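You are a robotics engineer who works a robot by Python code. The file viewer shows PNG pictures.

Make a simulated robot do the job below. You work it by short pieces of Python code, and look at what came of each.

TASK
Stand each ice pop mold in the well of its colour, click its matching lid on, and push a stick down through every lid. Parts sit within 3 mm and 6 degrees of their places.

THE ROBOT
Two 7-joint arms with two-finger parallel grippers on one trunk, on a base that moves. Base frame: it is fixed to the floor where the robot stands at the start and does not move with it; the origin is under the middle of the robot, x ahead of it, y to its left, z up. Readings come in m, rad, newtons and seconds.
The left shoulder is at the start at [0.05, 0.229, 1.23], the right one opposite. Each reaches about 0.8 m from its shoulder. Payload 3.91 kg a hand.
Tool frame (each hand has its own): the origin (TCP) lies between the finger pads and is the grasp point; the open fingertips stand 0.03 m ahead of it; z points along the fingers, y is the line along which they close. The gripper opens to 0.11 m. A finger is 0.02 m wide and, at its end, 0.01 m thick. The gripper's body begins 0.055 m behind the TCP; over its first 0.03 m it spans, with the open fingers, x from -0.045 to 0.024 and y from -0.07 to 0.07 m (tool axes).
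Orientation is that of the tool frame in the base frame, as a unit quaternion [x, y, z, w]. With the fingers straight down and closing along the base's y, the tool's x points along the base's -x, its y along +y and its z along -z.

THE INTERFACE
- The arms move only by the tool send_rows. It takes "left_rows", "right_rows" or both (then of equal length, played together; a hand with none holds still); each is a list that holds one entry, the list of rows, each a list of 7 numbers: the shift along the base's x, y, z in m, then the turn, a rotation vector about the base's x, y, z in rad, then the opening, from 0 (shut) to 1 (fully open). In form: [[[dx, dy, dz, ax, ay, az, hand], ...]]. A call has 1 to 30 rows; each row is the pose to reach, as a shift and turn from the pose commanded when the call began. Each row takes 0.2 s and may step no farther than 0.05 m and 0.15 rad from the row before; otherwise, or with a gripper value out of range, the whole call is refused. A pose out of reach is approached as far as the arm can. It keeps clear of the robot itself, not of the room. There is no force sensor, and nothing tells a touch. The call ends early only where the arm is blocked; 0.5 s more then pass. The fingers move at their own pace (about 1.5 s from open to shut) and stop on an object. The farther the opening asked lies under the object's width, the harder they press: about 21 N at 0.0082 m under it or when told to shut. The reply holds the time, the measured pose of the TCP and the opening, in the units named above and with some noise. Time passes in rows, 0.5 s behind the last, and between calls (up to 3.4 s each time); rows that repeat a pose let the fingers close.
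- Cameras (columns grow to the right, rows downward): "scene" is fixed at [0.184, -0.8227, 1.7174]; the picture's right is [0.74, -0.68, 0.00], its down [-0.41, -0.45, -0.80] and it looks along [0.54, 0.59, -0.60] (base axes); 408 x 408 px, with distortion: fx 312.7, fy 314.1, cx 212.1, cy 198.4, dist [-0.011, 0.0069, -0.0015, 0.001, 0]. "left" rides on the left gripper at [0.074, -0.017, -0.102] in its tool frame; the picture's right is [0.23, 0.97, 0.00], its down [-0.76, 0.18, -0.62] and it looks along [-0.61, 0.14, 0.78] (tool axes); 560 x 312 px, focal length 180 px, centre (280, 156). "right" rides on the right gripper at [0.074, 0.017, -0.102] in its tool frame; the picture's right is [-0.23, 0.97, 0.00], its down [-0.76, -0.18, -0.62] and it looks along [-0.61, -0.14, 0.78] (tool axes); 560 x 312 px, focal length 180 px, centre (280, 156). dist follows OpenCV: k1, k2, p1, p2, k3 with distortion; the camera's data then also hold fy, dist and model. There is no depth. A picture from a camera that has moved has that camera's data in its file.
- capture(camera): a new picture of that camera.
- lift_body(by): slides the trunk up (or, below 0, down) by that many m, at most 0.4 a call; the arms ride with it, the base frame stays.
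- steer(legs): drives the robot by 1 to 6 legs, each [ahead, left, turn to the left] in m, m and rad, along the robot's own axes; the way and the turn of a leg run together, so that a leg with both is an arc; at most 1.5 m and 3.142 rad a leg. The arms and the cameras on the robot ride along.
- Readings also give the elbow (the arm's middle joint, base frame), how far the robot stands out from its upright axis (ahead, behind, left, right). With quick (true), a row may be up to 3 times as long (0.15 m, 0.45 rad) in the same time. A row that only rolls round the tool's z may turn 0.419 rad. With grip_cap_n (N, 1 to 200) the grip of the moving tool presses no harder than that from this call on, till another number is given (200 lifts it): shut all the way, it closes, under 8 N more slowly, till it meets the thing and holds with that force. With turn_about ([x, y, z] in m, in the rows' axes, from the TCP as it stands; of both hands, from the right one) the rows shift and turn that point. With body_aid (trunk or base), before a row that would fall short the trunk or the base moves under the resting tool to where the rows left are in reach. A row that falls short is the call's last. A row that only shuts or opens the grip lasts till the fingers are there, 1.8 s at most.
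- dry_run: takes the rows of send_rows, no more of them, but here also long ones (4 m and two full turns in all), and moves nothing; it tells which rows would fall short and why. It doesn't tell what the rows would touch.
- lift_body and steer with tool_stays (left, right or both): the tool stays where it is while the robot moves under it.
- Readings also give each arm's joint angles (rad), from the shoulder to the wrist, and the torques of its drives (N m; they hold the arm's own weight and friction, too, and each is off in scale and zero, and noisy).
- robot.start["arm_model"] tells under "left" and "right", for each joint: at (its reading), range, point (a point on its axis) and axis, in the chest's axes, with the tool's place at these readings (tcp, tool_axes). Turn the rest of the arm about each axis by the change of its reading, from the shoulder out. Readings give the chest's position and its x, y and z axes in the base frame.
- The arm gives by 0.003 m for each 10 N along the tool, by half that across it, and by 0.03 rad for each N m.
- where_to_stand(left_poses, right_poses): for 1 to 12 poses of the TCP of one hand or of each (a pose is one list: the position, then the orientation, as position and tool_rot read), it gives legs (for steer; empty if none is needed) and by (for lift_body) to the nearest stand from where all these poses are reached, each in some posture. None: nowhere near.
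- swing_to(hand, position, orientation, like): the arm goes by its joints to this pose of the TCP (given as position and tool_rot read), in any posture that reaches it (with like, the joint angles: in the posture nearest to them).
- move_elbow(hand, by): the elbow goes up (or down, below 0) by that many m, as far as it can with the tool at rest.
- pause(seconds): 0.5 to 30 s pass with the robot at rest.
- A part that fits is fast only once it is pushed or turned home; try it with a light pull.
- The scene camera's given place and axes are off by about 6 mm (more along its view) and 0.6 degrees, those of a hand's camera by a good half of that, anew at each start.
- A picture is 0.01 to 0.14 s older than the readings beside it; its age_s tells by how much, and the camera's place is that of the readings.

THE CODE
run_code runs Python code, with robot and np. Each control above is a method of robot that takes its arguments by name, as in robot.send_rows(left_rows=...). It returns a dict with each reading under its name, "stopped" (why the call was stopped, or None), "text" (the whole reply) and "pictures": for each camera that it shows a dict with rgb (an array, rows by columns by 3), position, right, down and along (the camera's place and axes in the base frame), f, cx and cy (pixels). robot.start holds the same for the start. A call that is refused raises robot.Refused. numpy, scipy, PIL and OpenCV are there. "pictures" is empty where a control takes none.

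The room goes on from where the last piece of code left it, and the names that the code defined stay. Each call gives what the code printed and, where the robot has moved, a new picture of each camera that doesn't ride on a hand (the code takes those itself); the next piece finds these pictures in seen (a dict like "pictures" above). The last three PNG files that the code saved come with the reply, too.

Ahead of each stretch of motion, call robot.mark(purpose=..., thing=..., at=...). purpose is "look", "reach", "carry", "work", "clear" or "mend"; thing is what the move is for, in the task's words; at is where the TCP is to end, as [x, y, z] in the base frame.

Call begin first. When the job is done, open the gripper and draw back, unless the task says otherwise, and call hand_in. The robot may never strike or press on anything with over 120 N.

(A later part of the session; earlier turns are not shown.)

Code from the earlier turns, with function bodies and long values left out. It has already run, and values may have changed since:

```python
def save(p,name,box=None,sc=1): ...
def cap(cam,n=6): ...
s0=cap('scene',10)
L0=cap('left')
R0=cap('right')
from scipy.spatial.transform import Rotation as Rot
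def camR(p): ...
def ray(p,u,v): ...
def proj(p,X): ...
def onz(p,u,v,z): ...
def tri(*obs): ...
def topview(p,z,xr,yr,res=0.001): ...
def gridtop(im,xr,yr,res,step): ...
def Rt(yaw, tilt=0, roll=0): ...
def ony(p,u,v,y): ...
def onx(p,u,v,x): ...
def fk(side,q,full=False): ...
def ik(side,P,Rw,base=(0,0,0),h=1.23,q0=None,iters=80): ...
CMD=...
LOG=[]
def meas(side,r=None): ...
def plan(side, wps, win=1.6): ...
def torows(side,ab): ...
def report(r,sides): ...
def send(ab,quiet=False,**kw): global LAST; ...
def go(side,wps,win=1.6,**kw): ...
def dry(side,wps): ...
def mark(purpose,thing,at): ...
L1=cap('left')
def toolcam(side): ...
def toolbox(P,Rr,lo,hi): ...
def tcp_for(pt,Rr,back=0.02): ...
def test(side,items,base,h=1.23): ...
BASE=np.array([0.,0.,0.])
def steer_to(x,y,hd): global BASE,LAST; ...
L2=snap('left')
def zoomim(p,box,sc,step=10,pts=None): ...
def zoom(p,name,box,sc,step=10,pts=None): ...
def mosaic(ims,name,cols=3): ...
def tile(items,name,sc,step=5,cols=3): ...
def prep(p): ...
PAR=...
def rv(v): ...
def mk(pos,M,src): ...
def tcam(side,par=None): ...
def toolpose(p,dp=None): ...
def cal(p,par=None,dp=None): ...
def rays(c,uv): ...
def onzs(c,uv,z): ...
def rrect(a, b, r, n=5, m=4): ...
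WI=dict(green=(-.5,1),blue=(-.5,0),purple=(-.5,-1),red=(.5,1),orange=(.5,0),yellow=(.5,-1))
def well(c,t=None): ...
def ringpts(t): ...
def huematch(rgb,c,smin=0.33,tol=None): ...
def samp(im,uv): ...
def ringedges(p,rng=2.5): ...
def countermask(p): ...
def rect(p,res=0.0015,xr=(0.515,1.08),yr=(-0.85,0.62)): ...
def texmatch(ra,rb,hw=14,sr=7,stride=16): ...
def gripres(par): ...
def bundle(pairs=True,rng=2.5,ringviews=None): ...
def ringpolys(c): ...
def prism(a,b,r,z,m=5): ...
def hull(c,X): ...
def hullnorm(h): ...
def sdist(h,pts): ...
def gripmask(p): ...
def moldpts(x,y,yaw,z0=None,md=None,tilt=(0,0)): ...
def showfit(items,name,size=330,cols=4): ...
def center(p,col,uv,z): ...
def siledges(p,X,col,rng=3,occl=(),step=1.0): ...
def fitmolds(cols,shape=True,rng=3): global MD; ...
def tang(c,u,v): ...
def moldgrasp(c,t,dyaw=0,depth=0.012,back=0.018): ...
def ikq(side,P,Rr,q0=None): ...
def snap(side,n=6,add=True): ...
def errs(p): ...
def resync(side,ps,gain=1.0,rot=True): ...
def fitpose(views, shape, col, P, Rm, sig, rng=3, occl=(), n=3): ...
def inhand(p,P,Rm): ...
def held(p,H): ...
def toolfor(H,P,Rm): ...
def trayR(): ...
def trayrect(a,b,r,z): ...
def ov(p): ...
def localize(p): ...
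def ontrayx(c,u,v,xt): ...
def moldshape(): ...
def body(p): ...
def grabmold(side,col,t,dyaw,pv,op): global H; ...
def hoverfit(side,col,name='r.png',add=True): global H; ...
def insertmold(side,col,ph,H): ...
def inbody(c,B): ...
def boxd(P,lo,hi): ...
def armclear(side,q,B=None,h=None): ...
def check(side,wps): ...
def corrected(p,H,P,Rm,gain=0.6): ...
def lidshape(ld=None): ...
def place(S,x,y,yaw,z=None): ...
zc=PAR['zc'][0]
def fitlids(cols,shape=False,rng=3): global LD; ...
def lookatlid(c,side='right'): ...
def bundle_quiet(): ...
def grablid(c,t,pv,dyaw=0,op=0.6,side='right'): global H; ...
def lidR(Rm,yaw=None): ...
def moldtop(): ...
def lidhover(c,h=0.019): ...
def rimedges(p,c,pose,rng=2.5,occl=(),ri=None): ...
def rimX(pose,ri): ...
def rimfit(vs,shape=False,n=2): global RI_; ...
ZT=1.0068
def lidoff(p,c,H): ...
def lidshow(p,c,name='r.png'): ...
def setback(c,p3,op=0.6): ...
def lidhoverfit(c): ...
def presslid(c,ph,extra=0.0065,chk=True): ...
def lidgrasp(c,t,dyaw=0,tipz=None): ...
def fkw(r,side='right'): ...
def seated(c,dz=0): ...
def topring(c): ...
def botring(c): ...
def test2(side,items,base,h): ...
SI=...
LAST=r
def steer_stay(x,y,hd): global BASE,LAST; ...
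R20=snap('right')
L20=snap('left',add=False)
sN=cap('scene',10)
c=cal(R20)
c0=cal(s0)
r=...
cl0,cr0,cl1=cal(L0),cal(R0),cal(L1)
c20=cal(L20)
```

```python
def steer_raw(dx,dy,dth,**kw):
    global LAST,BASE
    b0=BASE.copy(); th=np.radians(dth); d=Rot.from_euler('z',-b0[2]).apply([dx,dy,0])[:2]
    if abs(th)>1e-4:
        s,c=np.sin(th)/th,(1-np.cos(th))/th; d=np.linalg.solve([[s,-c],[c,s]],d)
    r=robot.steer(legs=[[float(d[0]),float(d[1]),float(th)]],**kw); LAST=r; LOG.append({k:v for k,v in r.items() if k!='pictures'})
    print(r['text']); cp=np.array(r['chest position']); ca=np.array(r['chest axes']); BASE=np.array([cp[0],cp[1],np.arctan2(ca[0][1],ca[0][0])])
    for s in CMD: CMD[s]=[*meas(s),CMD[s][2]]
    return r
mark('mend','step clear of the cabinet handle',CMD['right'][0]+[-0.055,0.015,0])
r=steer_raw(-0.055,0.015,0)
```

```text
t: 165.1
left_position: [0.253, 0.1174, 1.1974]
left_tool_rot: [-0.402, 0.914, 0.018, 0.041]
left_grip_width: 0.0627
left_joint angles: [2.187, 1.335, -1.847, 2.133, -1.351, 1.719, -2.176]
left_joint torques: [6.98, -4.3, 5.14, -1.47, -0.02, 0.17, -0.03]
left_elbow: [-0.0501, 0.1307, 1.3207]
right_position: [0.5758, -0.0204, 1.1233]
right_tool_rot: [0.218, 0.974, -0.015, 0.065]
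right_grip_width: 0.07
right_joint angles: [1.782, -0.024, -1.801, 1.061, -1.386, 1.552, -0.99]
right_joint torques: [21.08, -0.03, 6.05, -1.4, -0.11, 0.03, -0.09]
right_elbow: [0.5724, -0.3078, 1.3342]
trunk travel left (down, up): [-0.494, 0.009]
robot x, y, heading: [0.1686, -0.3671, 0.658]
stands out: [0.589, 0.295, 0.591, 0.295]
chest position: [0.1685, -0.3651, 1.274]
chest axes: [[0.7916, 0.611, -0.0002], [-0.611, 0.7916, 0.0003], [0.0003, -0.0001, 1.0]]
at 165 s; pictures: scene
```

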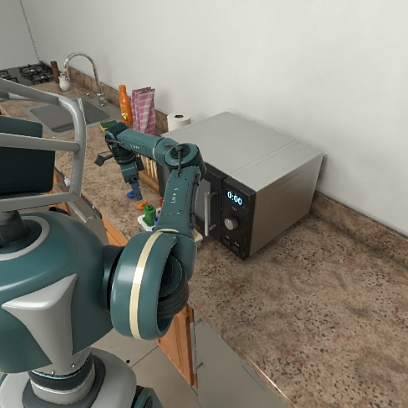

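```python
mark('reach','blue lid',lidgrasp('blue',15,-180)[0])
r=steer_raw(0.19-BASE[0],0.33-BASE[1],12-np.degrees(BASE[2]))
R21=snap('right'); L21=snap('left',add=False)
zoom(R21,'r.png',(0,0,560,312),2.4,20); zoom(L21,'l.png',(0,0,560,312),2,20)
```

```text
t: 171.0
left_position: [0.467, 0.7433, 1.1965]
left_tool_rot: [-0.19, 0.981, 0.008, 0.043]
left_grip_width: 0.0627
left_joint angles: [2.187, 1.335, -1.847, 2.133, -1.351, 1.719, -2.176]
left_joint torques: [7.13, -4.51, 5.17, -1.38, 0.0, 0.16, -0.05]
left_elbow: [0.1974, 0.8827, 1.3216]
right_position: [0.6982, 0.4789, 1.1221]
right_tool_rot: [0.428, 0.901, -0.032, 0.062]
right_grip_width: 0.07
right_joint angles: [1.782, -0.024, -1.801, 1.061, -1.386, 1.552, -0.991]
right_joint torques: [21.33, -0.07, 6.23, -1.75, -0.1, 0.04, -0.07]
right_elbow: [0.5719, 0.2205, 1.3368]
trunk travel left (down, up): [-0.494, 0.009]
robot x, y, heading: [0.179, 0.3418, 0.21]
stands out: [0.589, 0.295, 0.592, 0.295]
chest position: [0.1836, 0.3433, 1.2743]
chest axes: [[0.9778, 0.2094, -0.0003], [-0.2094, 0.9778, -0.0007], [0.0002, 0.0007, 1.0]]
at 171 s; pictures: scene, r.png, l.png
```

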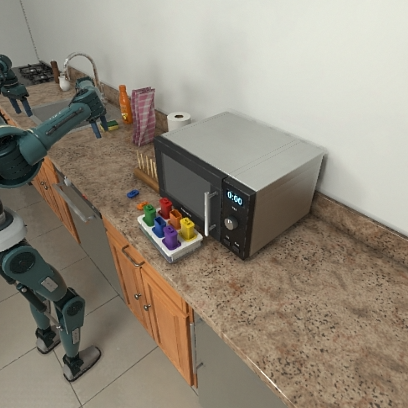

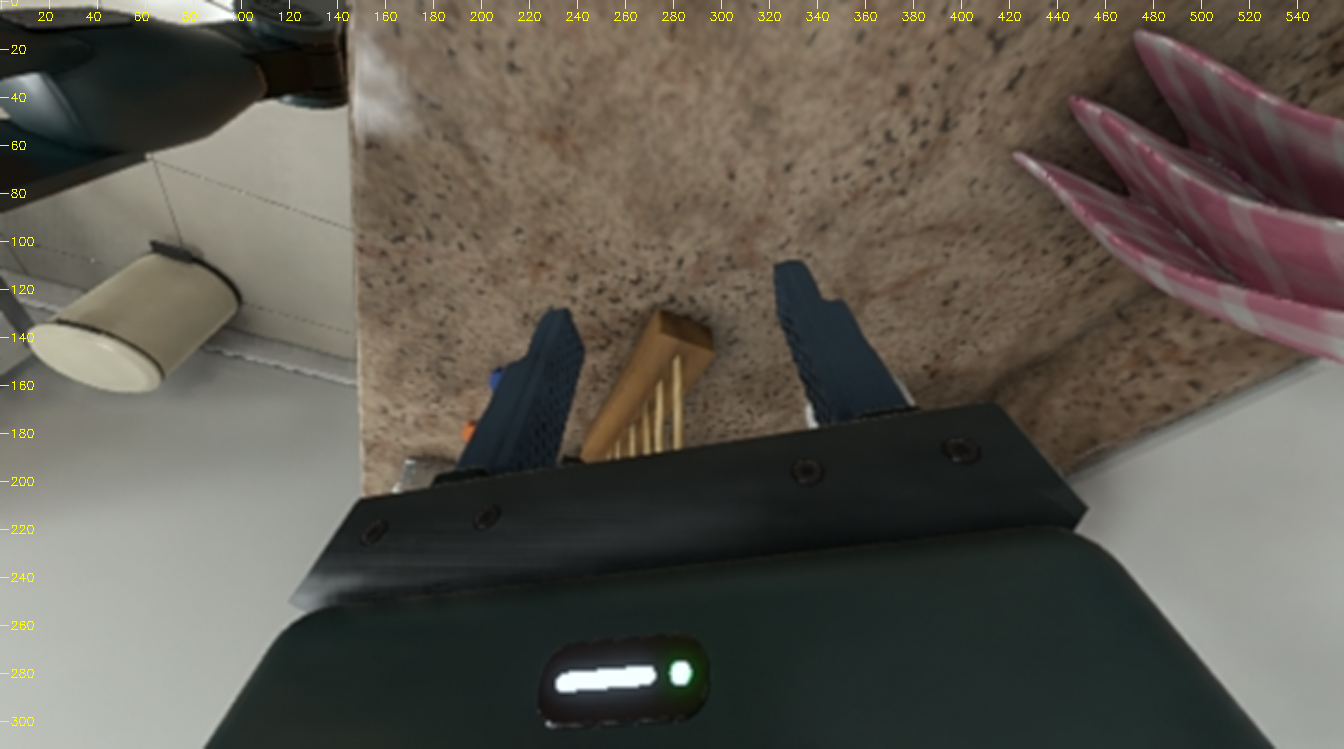

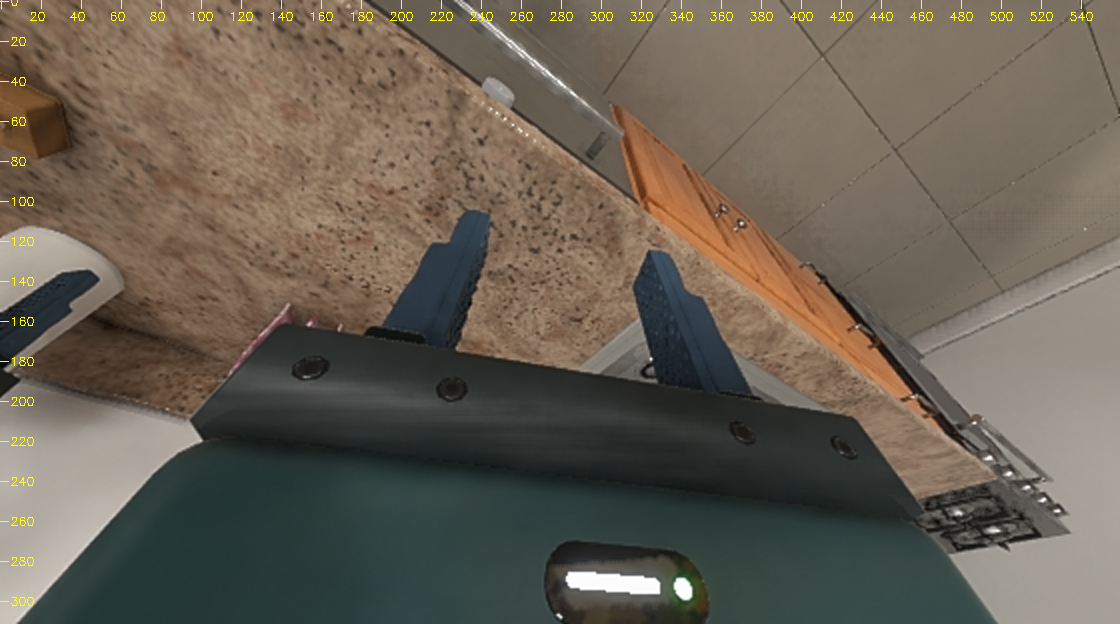

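```python
Pl,Rl=lidgrasp('blue',15,-180)
w=[([0.672,0.30,1.05],Rt(-75,13),0.64,0.045),(Pl+[0,0.006,0.04],Rl,None,0.035)]
mn=check('right',w+[(Pl,Rl,None),(np.array([0.62,0.03,1.08]),Rt(-40,15),None),(np.array([0.595,-0.105,1.06]),Rt(-5,15),None),(np.array([0.66,-0.11,1.03]),Rt(-5,15),None)]); assert min(mn.values())>0.005
mark('reach','blue lid',Pl)
go('right',w)
pv=lookatlid('blue'); resync('right',[R21,pv],gain=0.8)
```

```text
rows 23 ik err 0.0002 {'elbow': 0.132, 'fore': 0.088, 'wrist': 0.063, 'cam': 0.153, 'housing': 0.056}
23 every row is in reach
right t 173.8 pos [0.6687 0.2183 0.9855] err mm [1.7 0.2 1.6] rot err deg [ 0.03 -0.24  0.12] grip 0.07 q [1.714, 0.656, -2.093, 1.773, -1.653, 1.363, -0.387] elbow [0.5675, 0.0104, 1.2984]
blue [0.6676 0.2065] 97.8 0.11875570635255495 (array([ 0.0018, -0.0001,  0.0012]), array([ 0.0008, -0.0039,  0.003 ]))
at 174 s; pictures: scene, r.png
```

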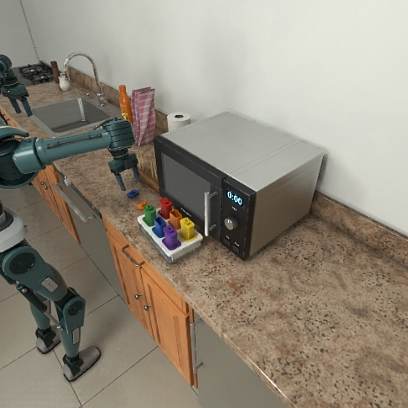

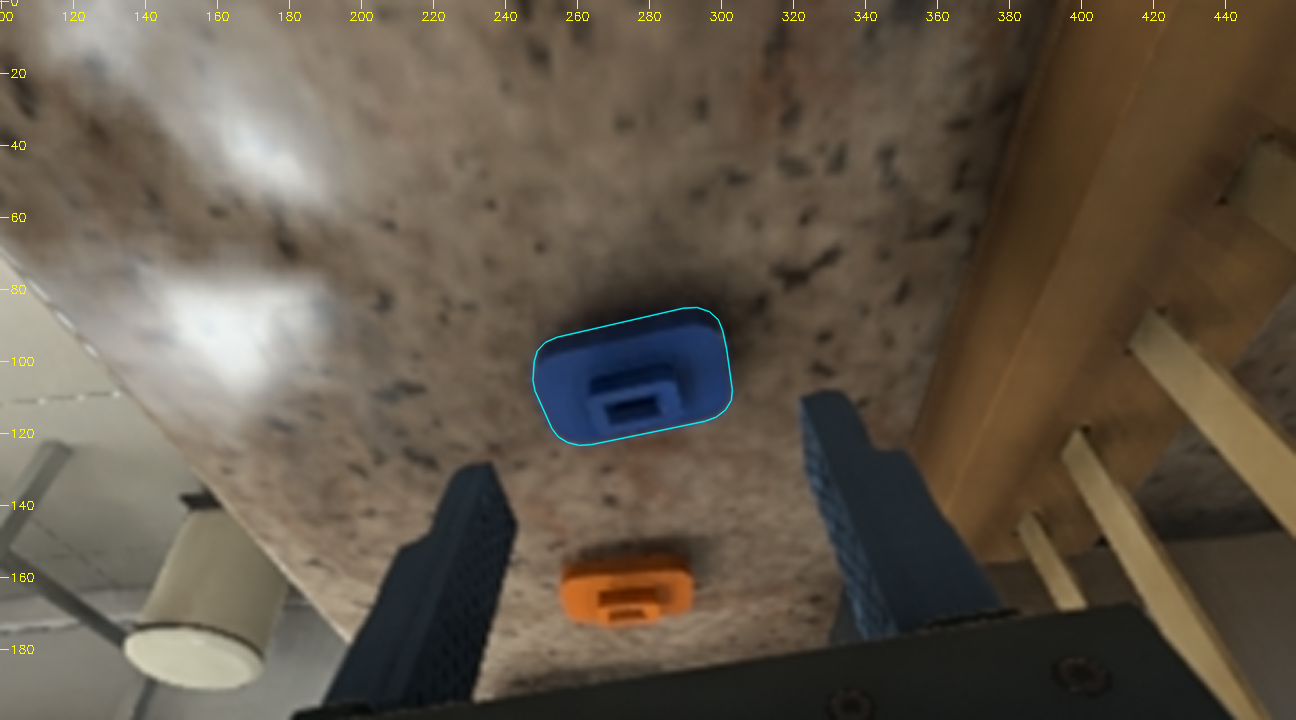

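```python
Rb21=pv
pg=grablid('blue',15,pv,dyaw=-180)
assert 0.048<LAST['right_grip_width']<0.055
WANT=Rt(-5,15); Ph,Rh,FL=lidhover('blue',0.019); P=CMD['right'][0]
w=[(P+[-0.002,-0.002,0.03],None,None,0.03),([0.635,0.11,1.06],Rt(-55,15),None,0.045),([0.608,0.0,1.083],Rt(-22,15),None,0.045),(Ph+[0,0.008,0.018],Rh,None,0.04),(Ph,Rh,None,0.02)]
mn=check('right',w); assert min(mn.values())>0.005
mark('carry','blue lid',Ph-[0,0,0.025])
go('right',w)
ph=lidhoverfit('blue')
```

```text
right t 176.1 pos [0.6643 0.213  0.9441] err mm [-2.   0.   0.4] rot err deg [ 0.02 -0.14 -0.17] grip 0.0509 q [1.653, 0.634, -2.152, 1.738, -1.703, 1.276, -0.36] elbow [0.5698, 0.0198, 1.2822]
  fit d(mm) [0.06 1.51 0.24] deg [ 0.01  0.07 -0.12] n [114] med px 0.14
in hand [0.0028 0.0003 0.0339]
rows 14 ik err 0.0002 {'elbow': 0.137, 'fore': 0.088, 'wrist': 0.077, 'cam': 0.162, 'housing': 0.064}
14 every row is in reach
right t 179.4 pos [ 0.596  -0.1071  1.0598] err mm [ 0.2 -1.   0.4] rot err deg [ 0.08  0.2  -0.13] grip 0.0509 q [2.046, 1.967, -1.995, 2.033, -1.817, 1.428, -2.73] elbow [0.2576, -0.1778, 1.2175]
  localize n 47 dp [ 0.06  0.29 -0.19  0.26 -0.06 -0.63] rms px 0.14
  blue off well mm [ 0.8 -0.7] yaw -0.4 [44, 44, 26]
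lid - mouth mm [ 0.4 -0.4 18.6] deg [ 0.2  0.2 -0.2]
at 179 s; pictures: scene, g.png, r.png
```

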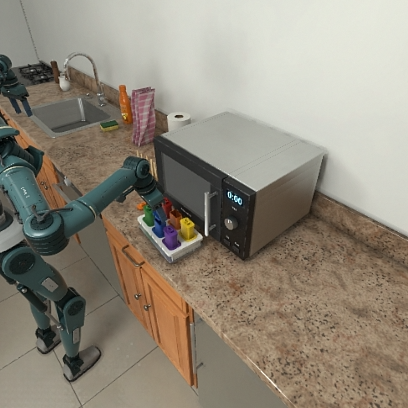

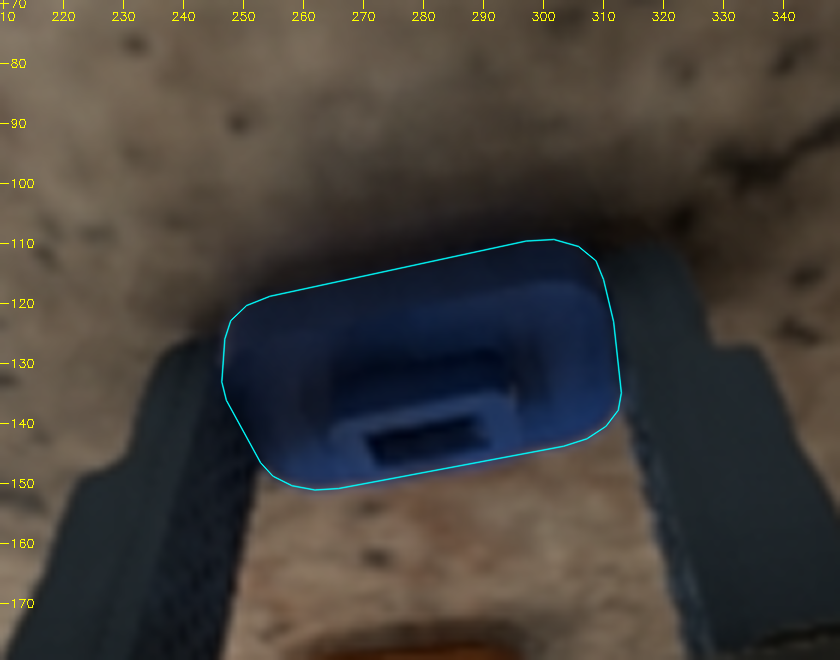

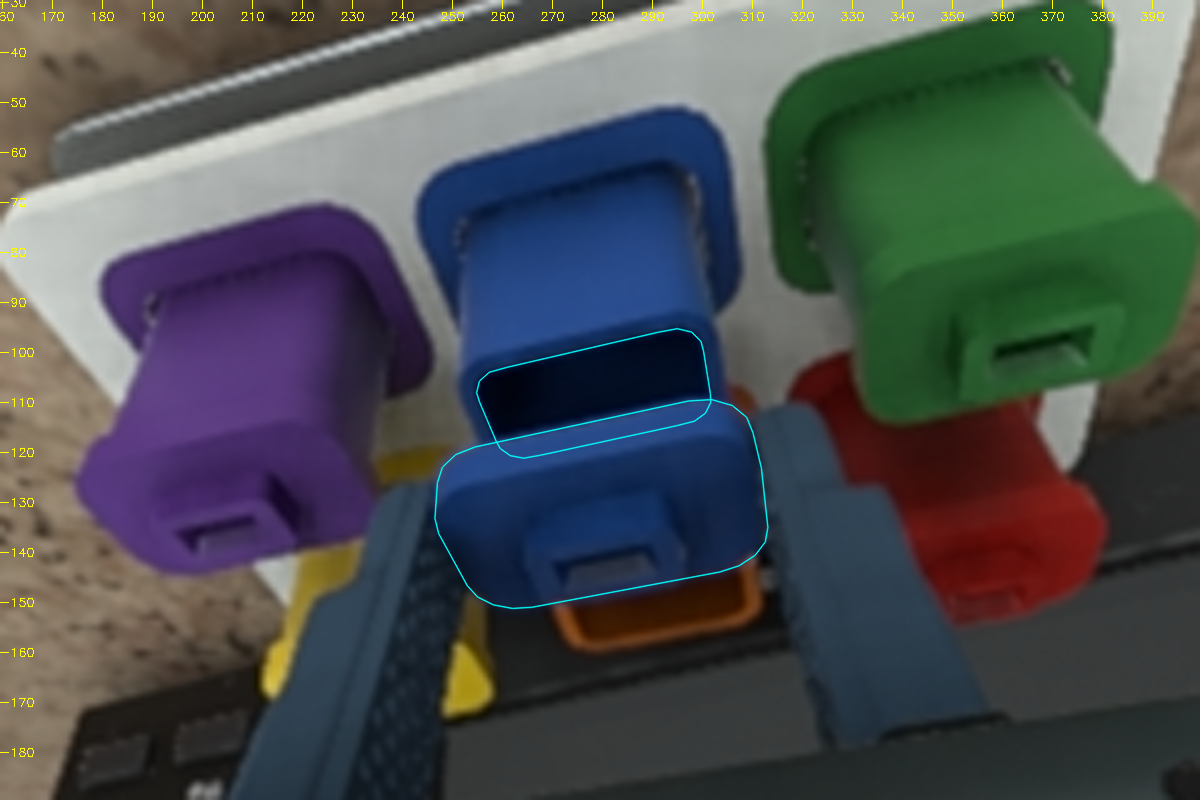

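```python
Rblue=ph
p3=presslid('blue',ph,chk=False)
```

```text
right t 181.0 pos [ 0.5958 -0.1054  1.0341] err mm [0.4 0.4 6.1] rot err deg [-0.17 -0.36 -0.29] grip 0.0509 q [2.063, 1.977, -2.105, 2.026, -1.88, 1.342, -2.721] elbow [0.2516, -0.1731, 1.2145]
  localize n 46 dp [ 0.08 -0.21 -0.6   0.01 -0.03 -0.09] rms px 0.12
lid - mouth mm [ 0.2  0.3 -6.3] deg [-0.2 -0.5 -0.2]
right t 181.9 pos [ 0.5964 -0.1061  1.0397] err mm [ 1.  -0.3 -0.8] rot err deg [-0.04  0.08 -0.28] grip 0.0509 q [2.058, 1.974, -2.077, 2.032, -1.864, 1.365, -2.719] elbow [0.2559, -0.1752, 1.2185]
  localize n 50 dp [-0.33  0.39 -0.08  0.12  0.03 -0.42] rms px 0.12
lid - mouth mm [ 0.3  0.5 -0.2] deg [-0.1 -0.  -0.2]
at 182 s; pictures: scene, t.png
```

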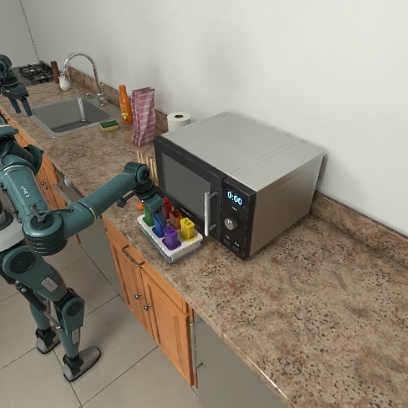

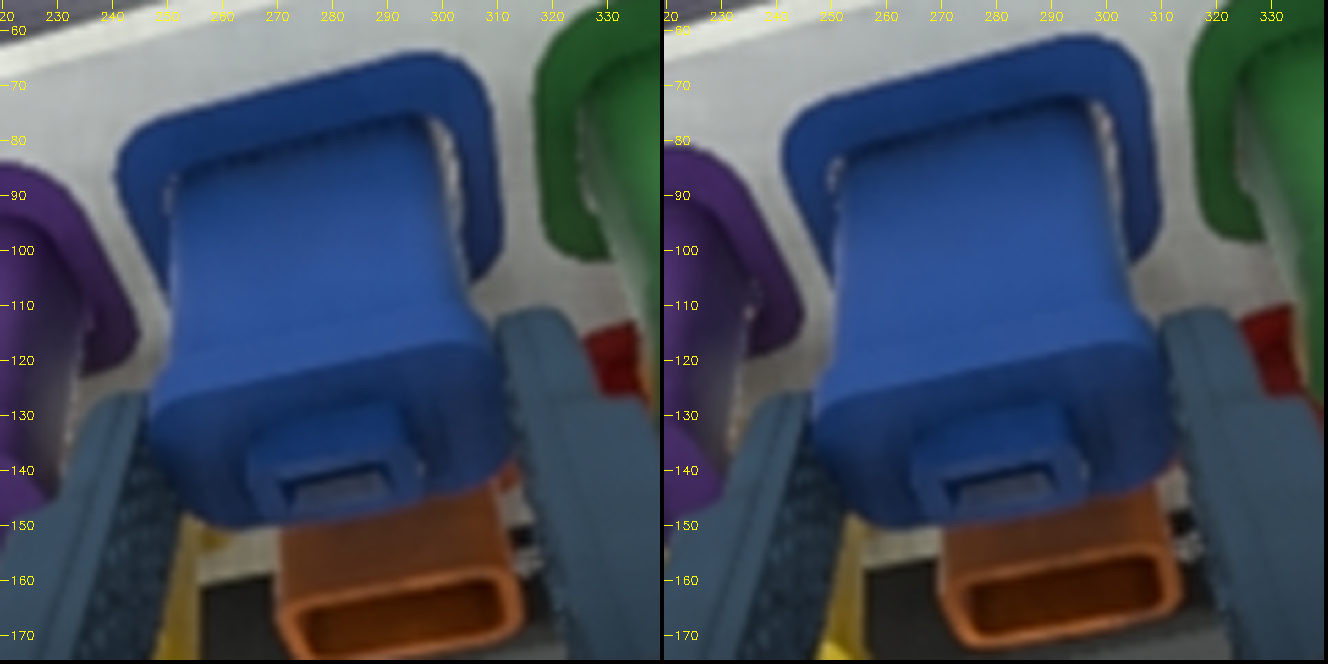

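```python
Pl,Rl=lidgrasp('orange',15,-180)
P,Rc=setback('blue',p3,0.55)
w=[(P+[0,0,0.042],Rc,0.55,0.025),([0.615,0.02,1.085],Rt(-42,15),0.64,0.045),([0.645,0.10,1.045],Rt(-80,15),None,0.045),(Pl+[0,0.006,0.04],Rl,None,0.035)]
mn=check('right',w+[(Pl,Rl,None)]); assert min(mn.values())>0.005
mark('reach','orange lid',Pl)
go('right',w)
pv=lookatlid('orange')
```

```text
rows 16 ik err 0.0001 {'elbow': 0.183, 'fore': 0.056, 'wrist': 0.042, 'cam': 0.104, 'housing': 0.033}
16 every row is in reach
right t 186.7 pos [0.6548 0.118  0.9851] err mm [-0.8  1.5  1.1] rot err deg [-0.21  0.02 -0.01] grip 0.0699 q [1.758, 0.955, -2.152, 1.885, -1.707, 1.375, -0.391] elbow [0.52, -0.069, 1.2962]
orange [0.6558 0.1043] 88.4 0.09239003749220624 (array([-0.0006,  0.001 ,  0.001 ]), array([-0.0028,  0.0013, -0.0006]))
at 187 s; pictures: scene, r.png
```

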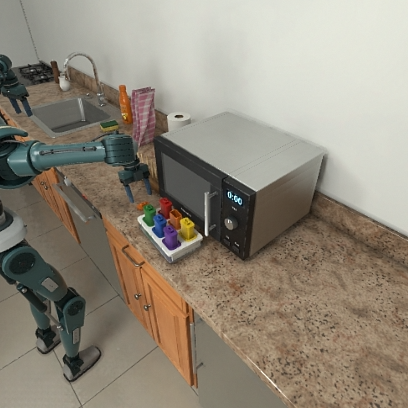

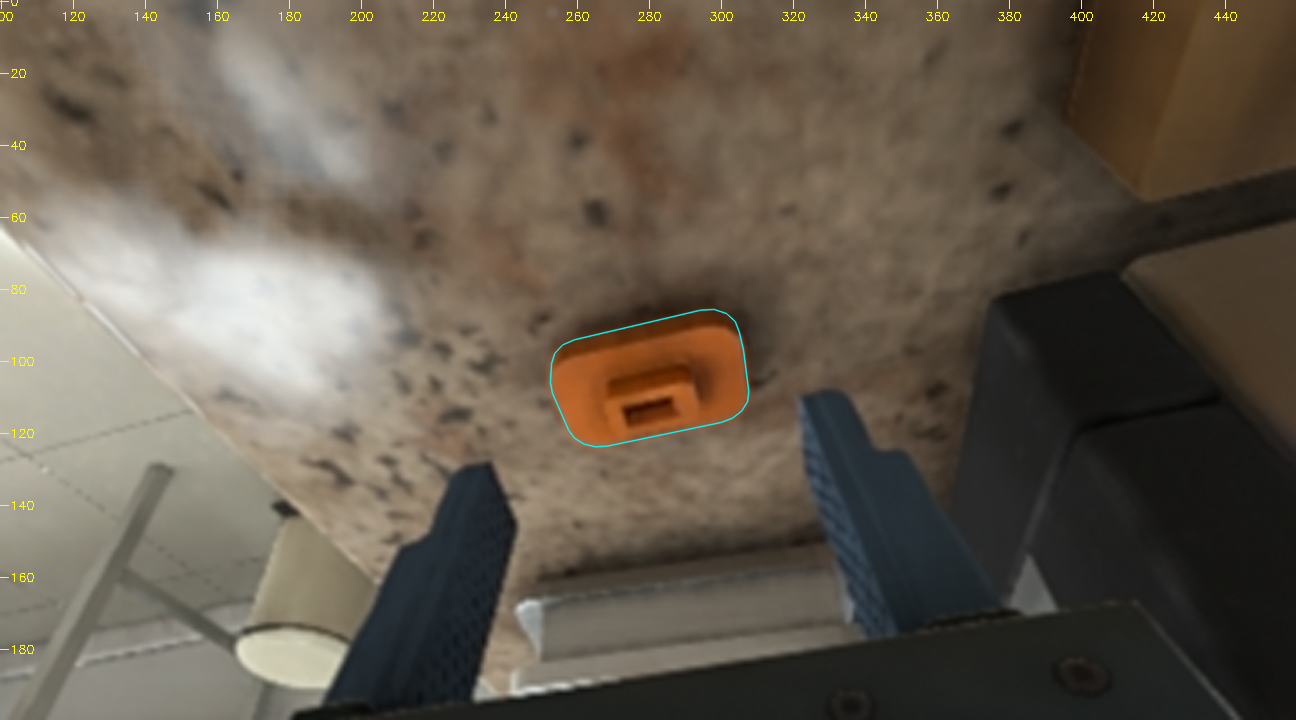

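```python
Ro22=pv
pg=grablid('orange',15,pv,dyaw=-180)
assert 0.048<LAST['right_grip_width']<0.055
WANT=Rt(-5,15); Ph,Rh,FL=lidhover('orange',0.019); P=CMD['right'][0]
w=[(P+[-0.001,0,0.03],None,None,0.03),([0.648,0.085,1.07],Rt(-66,15),None,0.045),([0.65,-0.02,1.085],Rt(-25,15),None,0.045),(Ph+[0,0.008,0.018],Rh,None,0.04),(Ph,Rh,None,0.02)]
mn=check('right',w); assert min(mn.values())>0.005
mark('carry','orange lid',Ph-[0,0,0.025])
go('right',w)
ph=lidhoverfit('orange')
```

```text
right t 189.1 pos [0.6555 0.1109 0.9449] err mm [-0.8  0.6  1.4] rot err deg [-0.03  0.01 -0.21] grip 0.051 q [1.663, 0.935, -2.169, 1.826, -1.768, 1.29, -0.387] elbow [0.5231, -0.0623, 1.2781]
  fit d(mm) [-0.56 -1.3   0.31] deg [ 0.01  0.09 -0.41] n [76] med px 0.27
in hand [ 0.0022 -0.0001  0.0356]
rows 15 ik err 0.0002 {'elbow': 0.186, 'fore': 0.056, 'wrist': 0.041, 'cam': 0.104, 'housing': 0.032}
15 every row is in reach
right t 192.5 pos [ 0.6588 -0.1124  1.0624] err mm [ 0.5 -1.3  1.5] rot err deg [-0.03 -0.28 -0.37] grip 0.051 q [2.056, 1.751, -2.066, 1.822, -1.759, 1.332, -2.737] elbow [0.3146, -0.1799, 1.2448]
  localize n 19 dp [-0.14 -0.16  0.23 -0.03  0.09  0.14] rms px 0.15
  orange off well mm [-1.4 -0.7] yaw 0.5 [28, 23, 28]
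lid - mouth mm [ 0.4 -0.7 20.1] deg [ 0.  -0.2 -0.7]
at 193 s; pictures: scene, g.png, r.png
```

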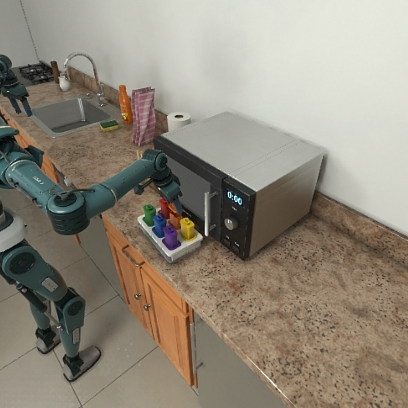

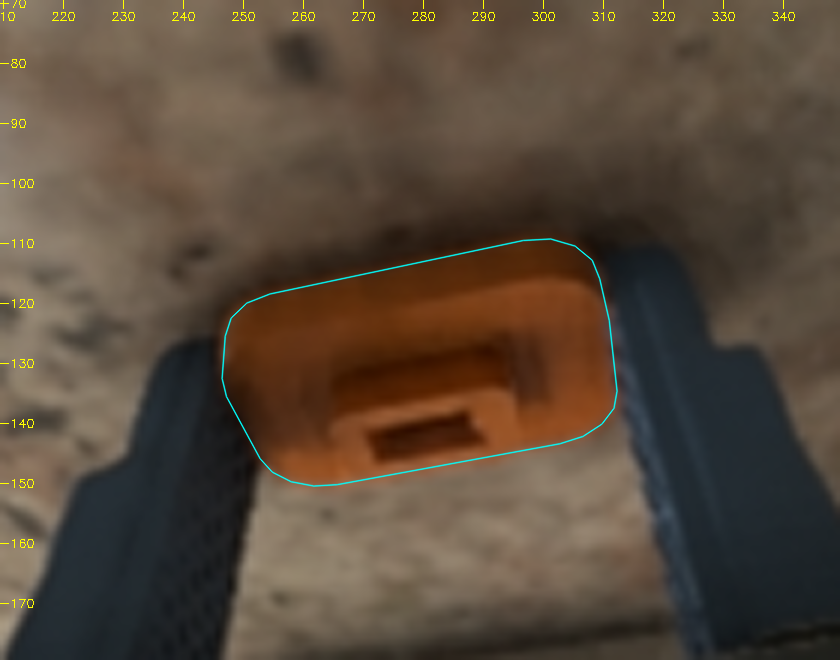

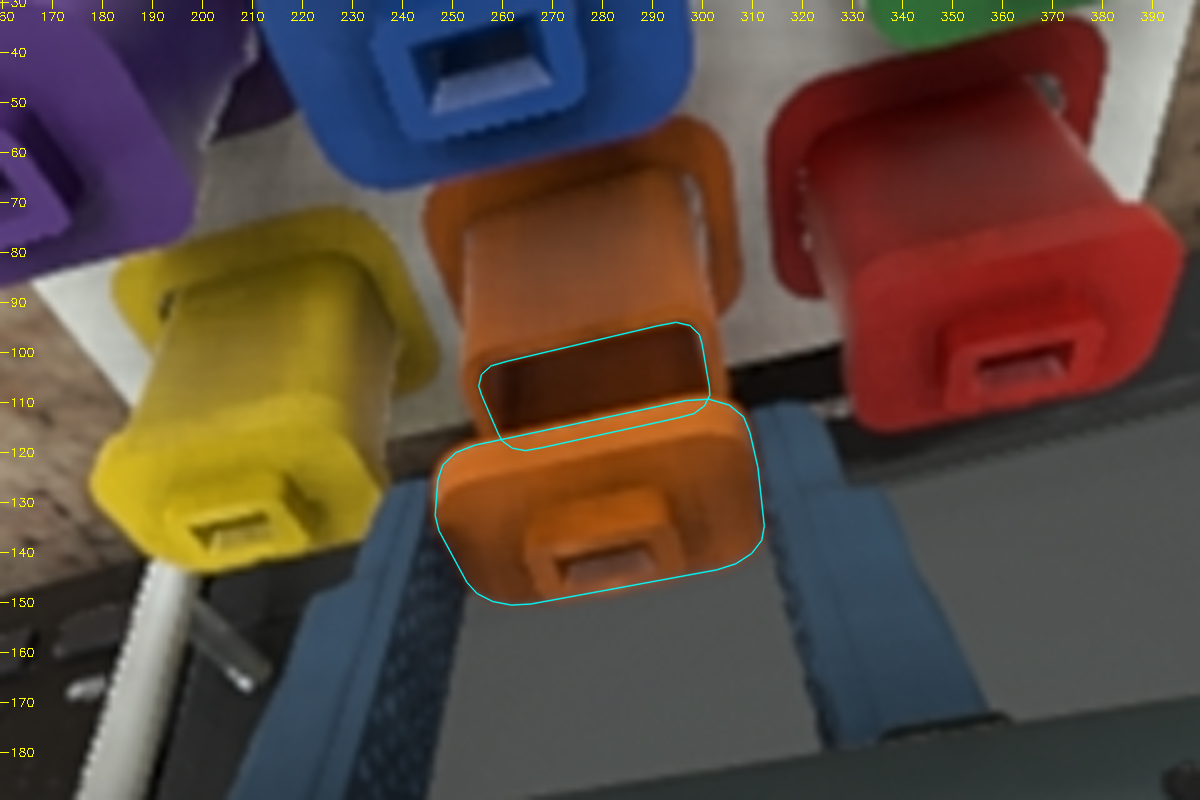

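```python
Rorg=ph
p3=presslid('orange',ph,chk=False)
c2=cal(L2);c1=cal(L1);cb=cal(Rb21);c20=cal(R20);c21=cal(R21)
zoom(L2,'l.png',(235,0,410,95),7,10); zoom(R20,'r.png',(420,0,560,120),8,10)
```

```text
right t 194.2 pos [ 0.6581 -0.1111  1.036 ] err mm [ 0.  -0.3  7.6] rot err deg [-0.06 -0.4   0.05] grip 0.051 q [2.0, 1.737, -2.114, 1.806, -1.768, 1.229, -2.738] elbow [0.3187, -0.1787, 1.2526]
  localize n 18 dp [ 0.25 -0.28 -0.1  -0.07 -0.09 -0.02] rms px 0.19
lid - mouth mm [ 0.8  0.9 -6.8] deg [-0.1 -0.3  0.2]
right t 195.0 pos [ 0.6569 -0.1103  1.0418] err mm [-1.2  0.5  0.9] rot err deg [ 0.09 -0.06 -0.17] grip 0.051 q [2.002, 1.74, -2.091, 1.81, -1.759, 1.255, -2.742] elbow [0.3181, -0.1798, 1.2504]
  localize n 21 dp [ 0.88 -0.69 -0.38 -0.09 -0.08  0.15] rms px 0.16
lid - mouth mm [ 0.7  1.  -0.9] deg [0.1 0.  0.1]
at 195 s; pictures: scene, t.png, l.png, r.png
```

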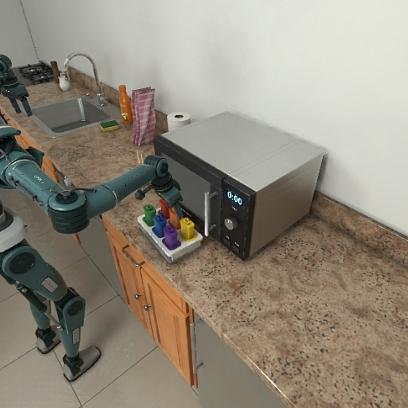

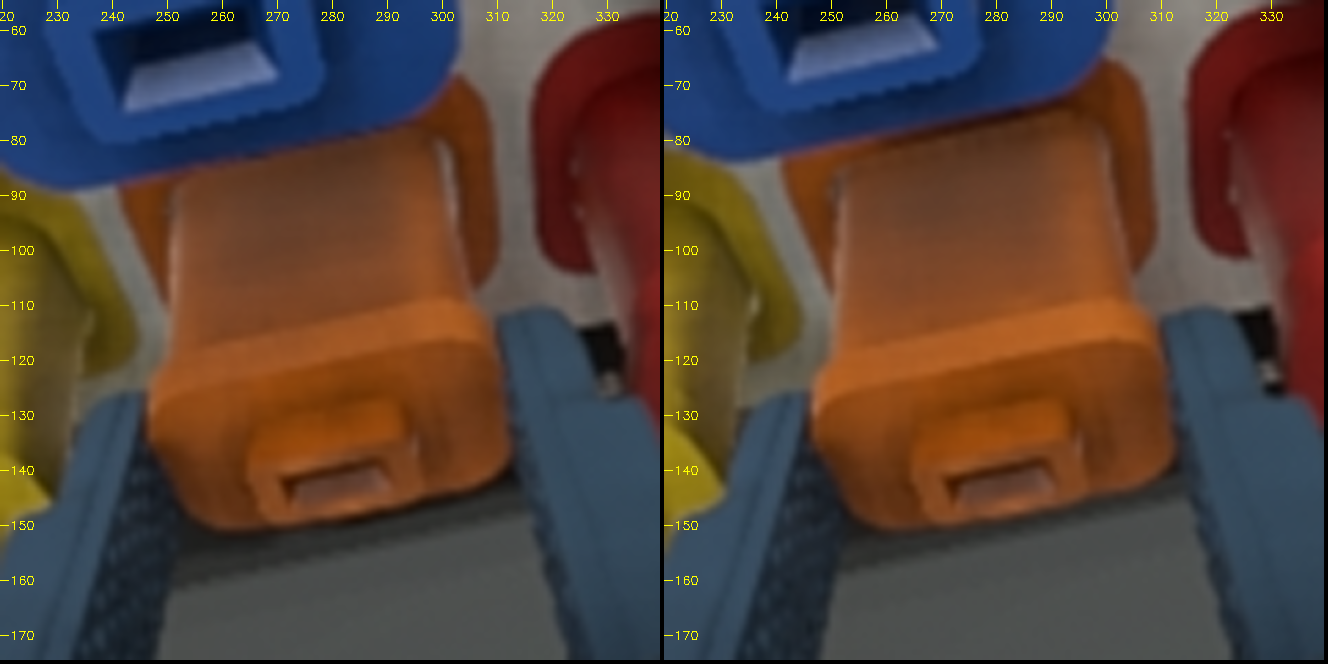

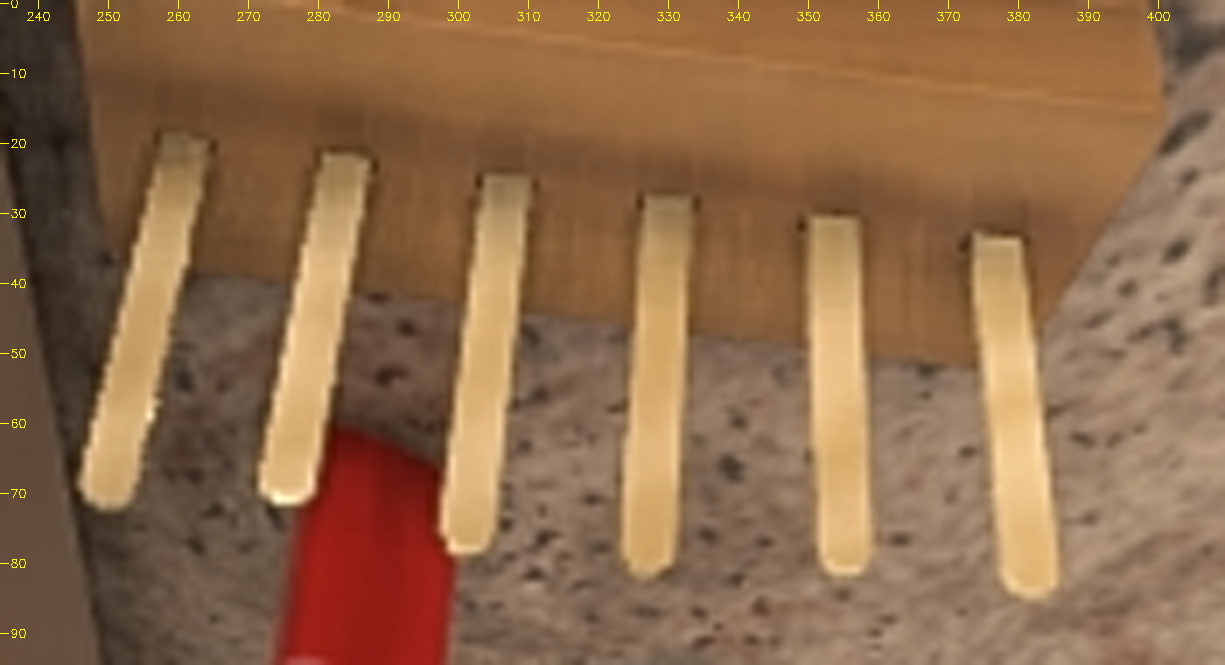

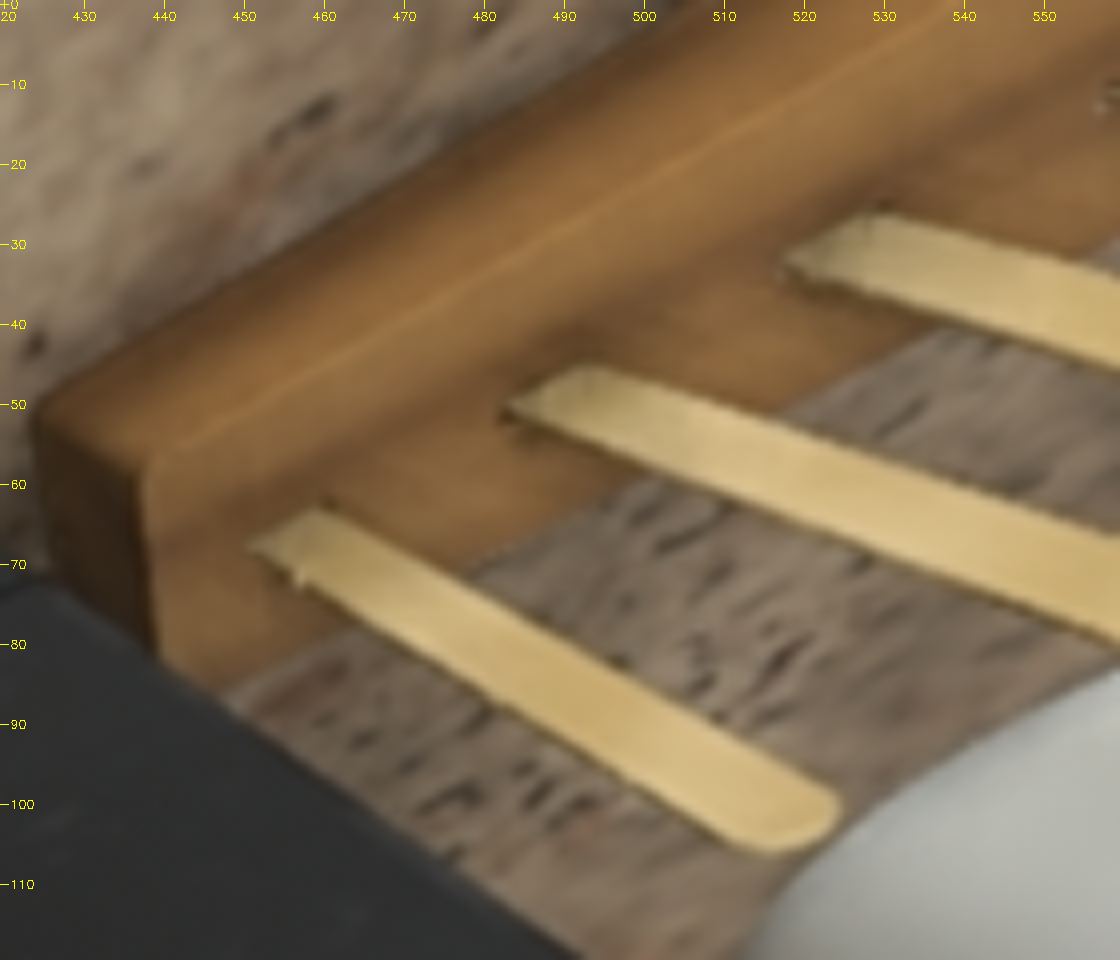

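```python
c2=cal(L2);c1=cal(L1);cb=cal(Rb21);c20=cal(R20);c21=cal(R21)
B2=[(261,18.5),(284,21.3),(307,24.3),(330,27.2),(353.5,30),(377,33)]
T2=[(250,72.3),(275.5,71.8),(301,78.8),(327,82),(355.4,82),(382,85)]
print(tri((c2,*B2[0]),(c20,455,65.3),(cb,384.5,144.5)),tri((c2,*B2[1]),(c20,488,48),(cb,398,122.5)),tri((c2,*B2[2]),(c20,523.5,29),(cb,418,91)))
print('s1 base',tri((c2,*B2[5]),(c21,281.5,148)))
print('s6 top',tri((c2,*T2[0]),(c20,521.5,104)))
for b_,t_ in zip(B2,T2): print(onz(c2,*b_,0.9395),onz(c2,*t_,1.036))
print('width',onz(c2,281,22,0.9395)-onz(c2,287.5,22.5,0.9395), onx(c2,378,80,0.785)-onx(c2,385.5,81,0.785))
print('rack',onz(c20,437.5,58,.9395),onz(c20,447,86,.9395),onz(c2,401,16,.9395))
zoom(R21,'r.png',(235,120,315,195),12,10)
```

```text
(array([0.7839, 0.1558, 0.9425]), array([0.0006, 0.0004, 0.0007])) (array([0.7833, 0.1901, 0.9437]), array([0.0007, 0.0003, 0.0006])) (array([0.7843, 0.2241, 0.9429]), array([0.0009, 0.0003, 0.0009]))
s1 base (array([0.784 , 0.3262, 0.942 ]), array([0.0004, 0.0004]))
s6 top (array([0.7881, 0.1569, 1.0393]), array([0.0006, 0.0006]))
[0.7855 0.1547 0.9395] [0.7924 0.1556 1.036 ]
[0.7855 0.1892 0.9395] [0.7861 0.1899 1.036 ]
[0.7858 0.2235 0.9395] [0.7926 0.2243 1.036 ]
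[0.786  0.2578 0.9395] [0.7924 0.259  1.036 ]
[0.7859 0.2925 0.9395] [0.7864 0.2942 1.036 ]
[0.7861 0.3273 0.9395] [0.7858 0.3283 1.036 ]
width [ 0.0004 -0.0097  0.    ] [ 0.     -0.0097 -0.0001]
rack [0.7595 0.139  0.9395] [0.8153 0.1463 0.9395] [0.7607 0.3458 0.9395]
at 195 s; pictures: r.png
```

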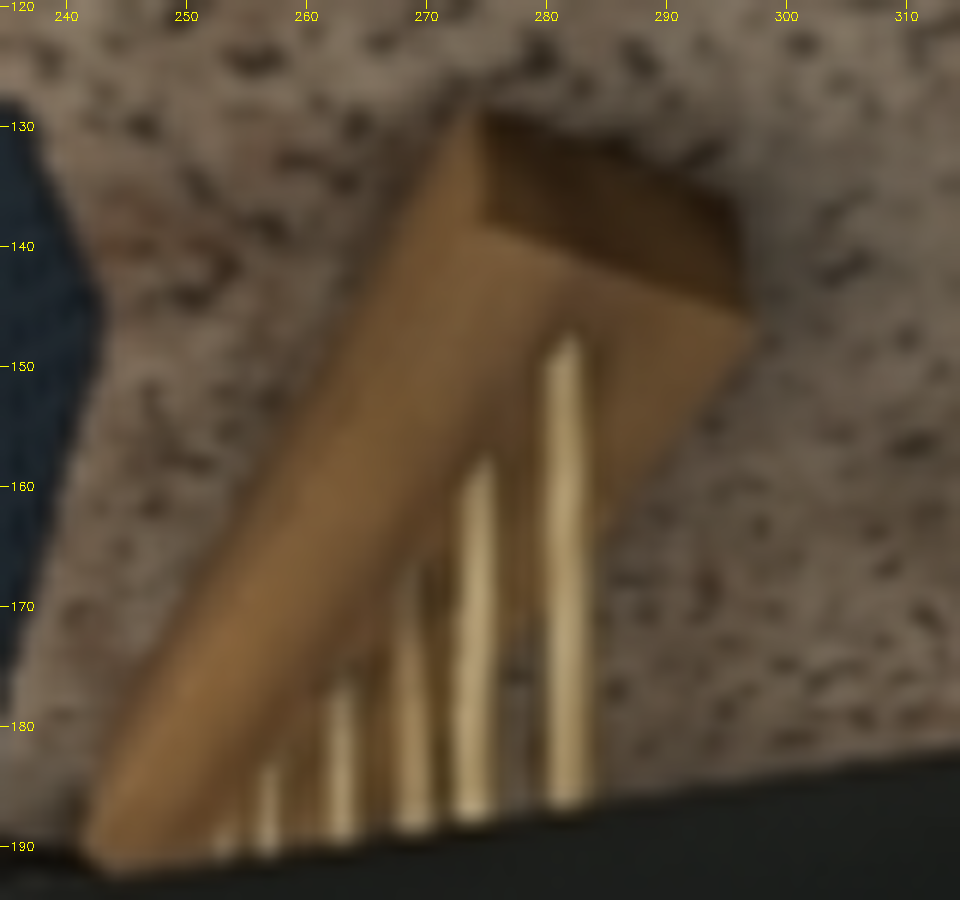

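```python
SX=0.785; SY=[0.3262-0.03405*k for k in range(6)]; STOP=1.038; GR=0.013
def stickgrasp(k,t,x=None,y=None):
    Rr=Rt(-90,t); return tcp_for([SX if x is None else x,SY[k]+0.0005 if y is None else y,STOP-GR/2],Rr,0.03-GR/2),Rr
Ps,Rs=stickgrasp(0,8); print(Ps)
P,Rc=setback('orange',p3,0.55)
w=[(P+[0,0,0.042],Rc,0.55,0.025),([0.655,0.04,1.095],Rt(-42,12),0.4,0.045),([0.68,0.20,1.10],Rt(-76,9),0.28,0.045),(Ps+[-0.015,-0.005,0.05],Rs,0.24,0.045),(Ps+[0,0,0.03],Rs,0.24,0.02)]
mn=check('right',w+[(Ps,Rs,None)]); assert min(mn.values())>0.005
mark('reach','stick',Ps)
go('right',w)
pv=snap('right'); bundle_quiet(); print(errs(pv))
def stickpts(top,bot,yaw=0,w=0.005,th=0.001):
    Z=rv([0,0,yaw]); q=np.array([[-th,-w,0],[th,-w,0],[th,w,0],[-th,w,0]])@Z.T
    return np.vstack([q+top,q+bot])
zoom(pv,'r.png',(220,40,340,190),7,10,[hull(cal(pv),stickpts([SX,SY[0],STOP],[SX,SY[0],0.9425]))])
```

```text
[0.785  0.33   1.0548]
rows 19 ik err 0.0002 {'elbow': 0.115, 'fore': 0.09, 'wrist': 0.043, 'cam': 0.123, 'housing': 0.031}
19 every row is in reach
right t 201.1 pos [0.7837 0.3302 1.0848] err mm [-1.3  0.2  0. ] rot err deg [0.05 0.01 0.08] grip 0.0261 q [1.73, 0.269, -1.902, 1.03, -1.37, 1.517, -0.641] elbow [0.5892, 0.1312, 1.3168]
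(array([-0.0015, -0.0003,  0.0002]), array([0.0011, 0.001 , 0.0014]))
at 201 s; pictures: scene, r.png
```

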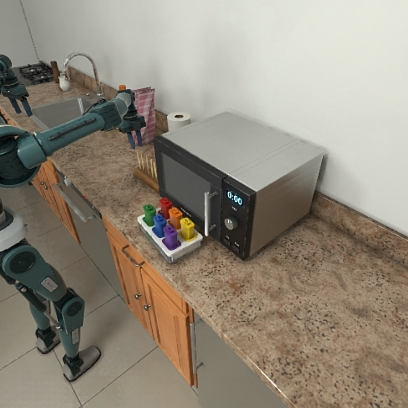

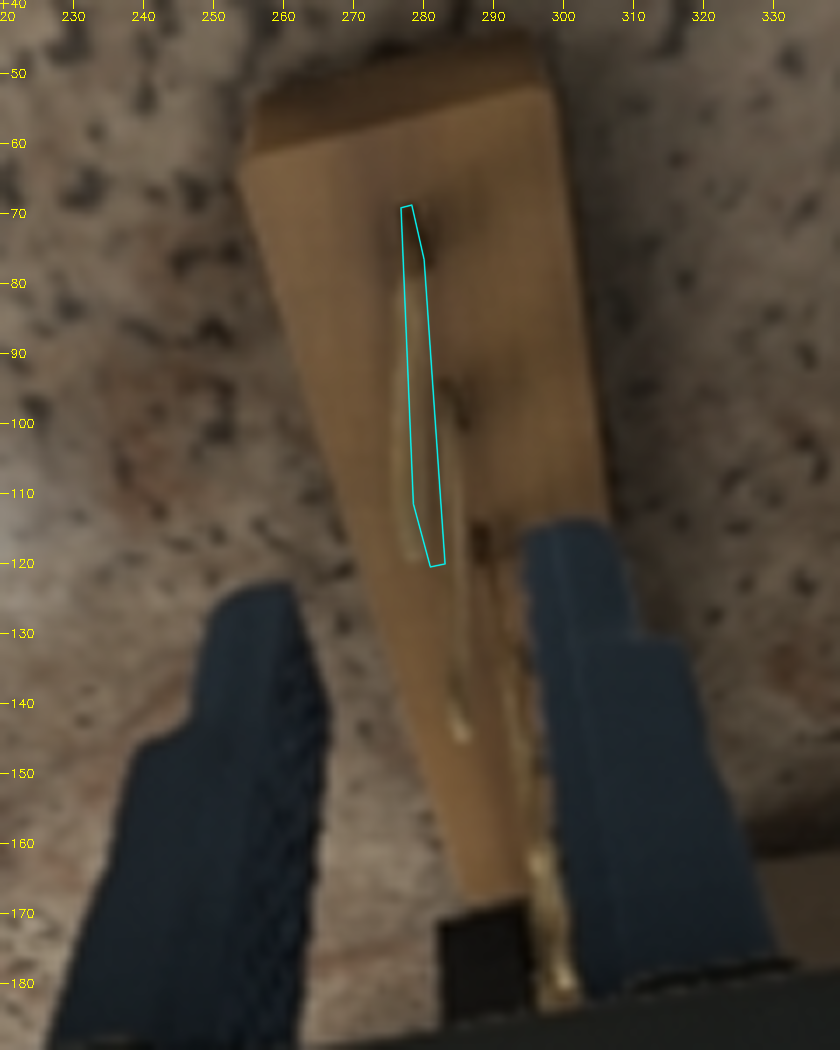

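```python
ZB=ZT-0.0062+0.022
def grabstick(k,t,pv):
    global HS
    Ps,Rs=stickgrasp(k,t); e,r_=errs(pv); Ps=Ps-e*0.4
    go('right',[(Ps,Rs,0.15,0.015)],quiet=True)
    send({'right':[(Ps,Rs,0.0)]})
    p=snap('right',add=False); Pt,T=toolpose(p)
    top=T.T@(np.array([SX,SY[k]+0.0005,STOP])-Pt); top[1]=0; dn=T.T@np.array([0,0,-1.]); dn[1]=0
    HS=dict(top=top,dn=dn/np.linalg.norm(dn),L=SL); print('top in tool',top); return p
SL=0.12
def stickworld(p,hs=None):
    hs=hs or HS; Pt,T=toolpose(p); return Pt+T@hs['top'],Pt+T@(hs['top']+hs['dn']*hs['L'])
def sticktool(tip,yaw,hs=None):
    hs=hs or HS; d=hs['dn']; y=np.array([0,1.,0]); y=y-d*(d@y); y/=np.linalg.norm(y)
    A=np.c_[y,d,np.cross(y,d)]; yw=rv([0,0,yaw])@[1,0,0]; dw=np.array([0,0,-1.]); T=np.c_[yw,dw,np.cross(yw,dw)]@A.T
    return np.array(tip)-T@(hs['top']+d*hs['L']),Rot.from_matrix(T)
pg=grabstick(0,8,pv)
P,Rc,_=CMD['right']
SLOT={c:np.r_[well(c)[:2],ZB] for c in WI}
Ph,Rh=sticktool(SLOT['purple']+[0,0,0.02],PAR['tray'][3]); print(Ph)
mark('carry','stick',Ph)
go('right',[(P+[0,0,0.045],None,None,0.015)])
pu=snap('right',add=False); su=cap('scene',10); su['side']='scene'
a,b_=stickworld(pu)
tile([(pg,(240,50,320,160)),(pu,(240,50,320,160)),(pu,(240,50,320,160),[hull(cal(pu),stickpts(a,b_))])],'r.png',6,10,3)
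tile([(su,(120,125,165,185)),(su,(120,125,165,185),[hull(cal(su),stickpts(a,b_))])],'s.png',12,10,2)
```

```text
right t 202.7 pos [0.7837 0.3296 1.0552] err mm [-1.9 -0.5  0.5] rot err deg [0.05 0.01 0.08] grip 0.0012 q [1.677, 0.26, -1.916, 1.014, -1.395, 1.47, -0.639] elbow [0.5893, 0.132, 1.3015]
top in tool [-0.0006  0.      0.0167]
[ 0.5949 -0.1743  1.179 ]
right t 204.1 pos [0.7837 0.3293 1.1008] err mm [-1.9 -0.8  1.1] rot err deg [0.22 0.01 0.08] grip 0.001 q [1.747, 0.269, -1.887, 1.019, -1.367, 1.546, -0.649] elbow [0.5891, 0.1305, 1.3233]
at 204 s; pictures: scene, r.png, s.png
```

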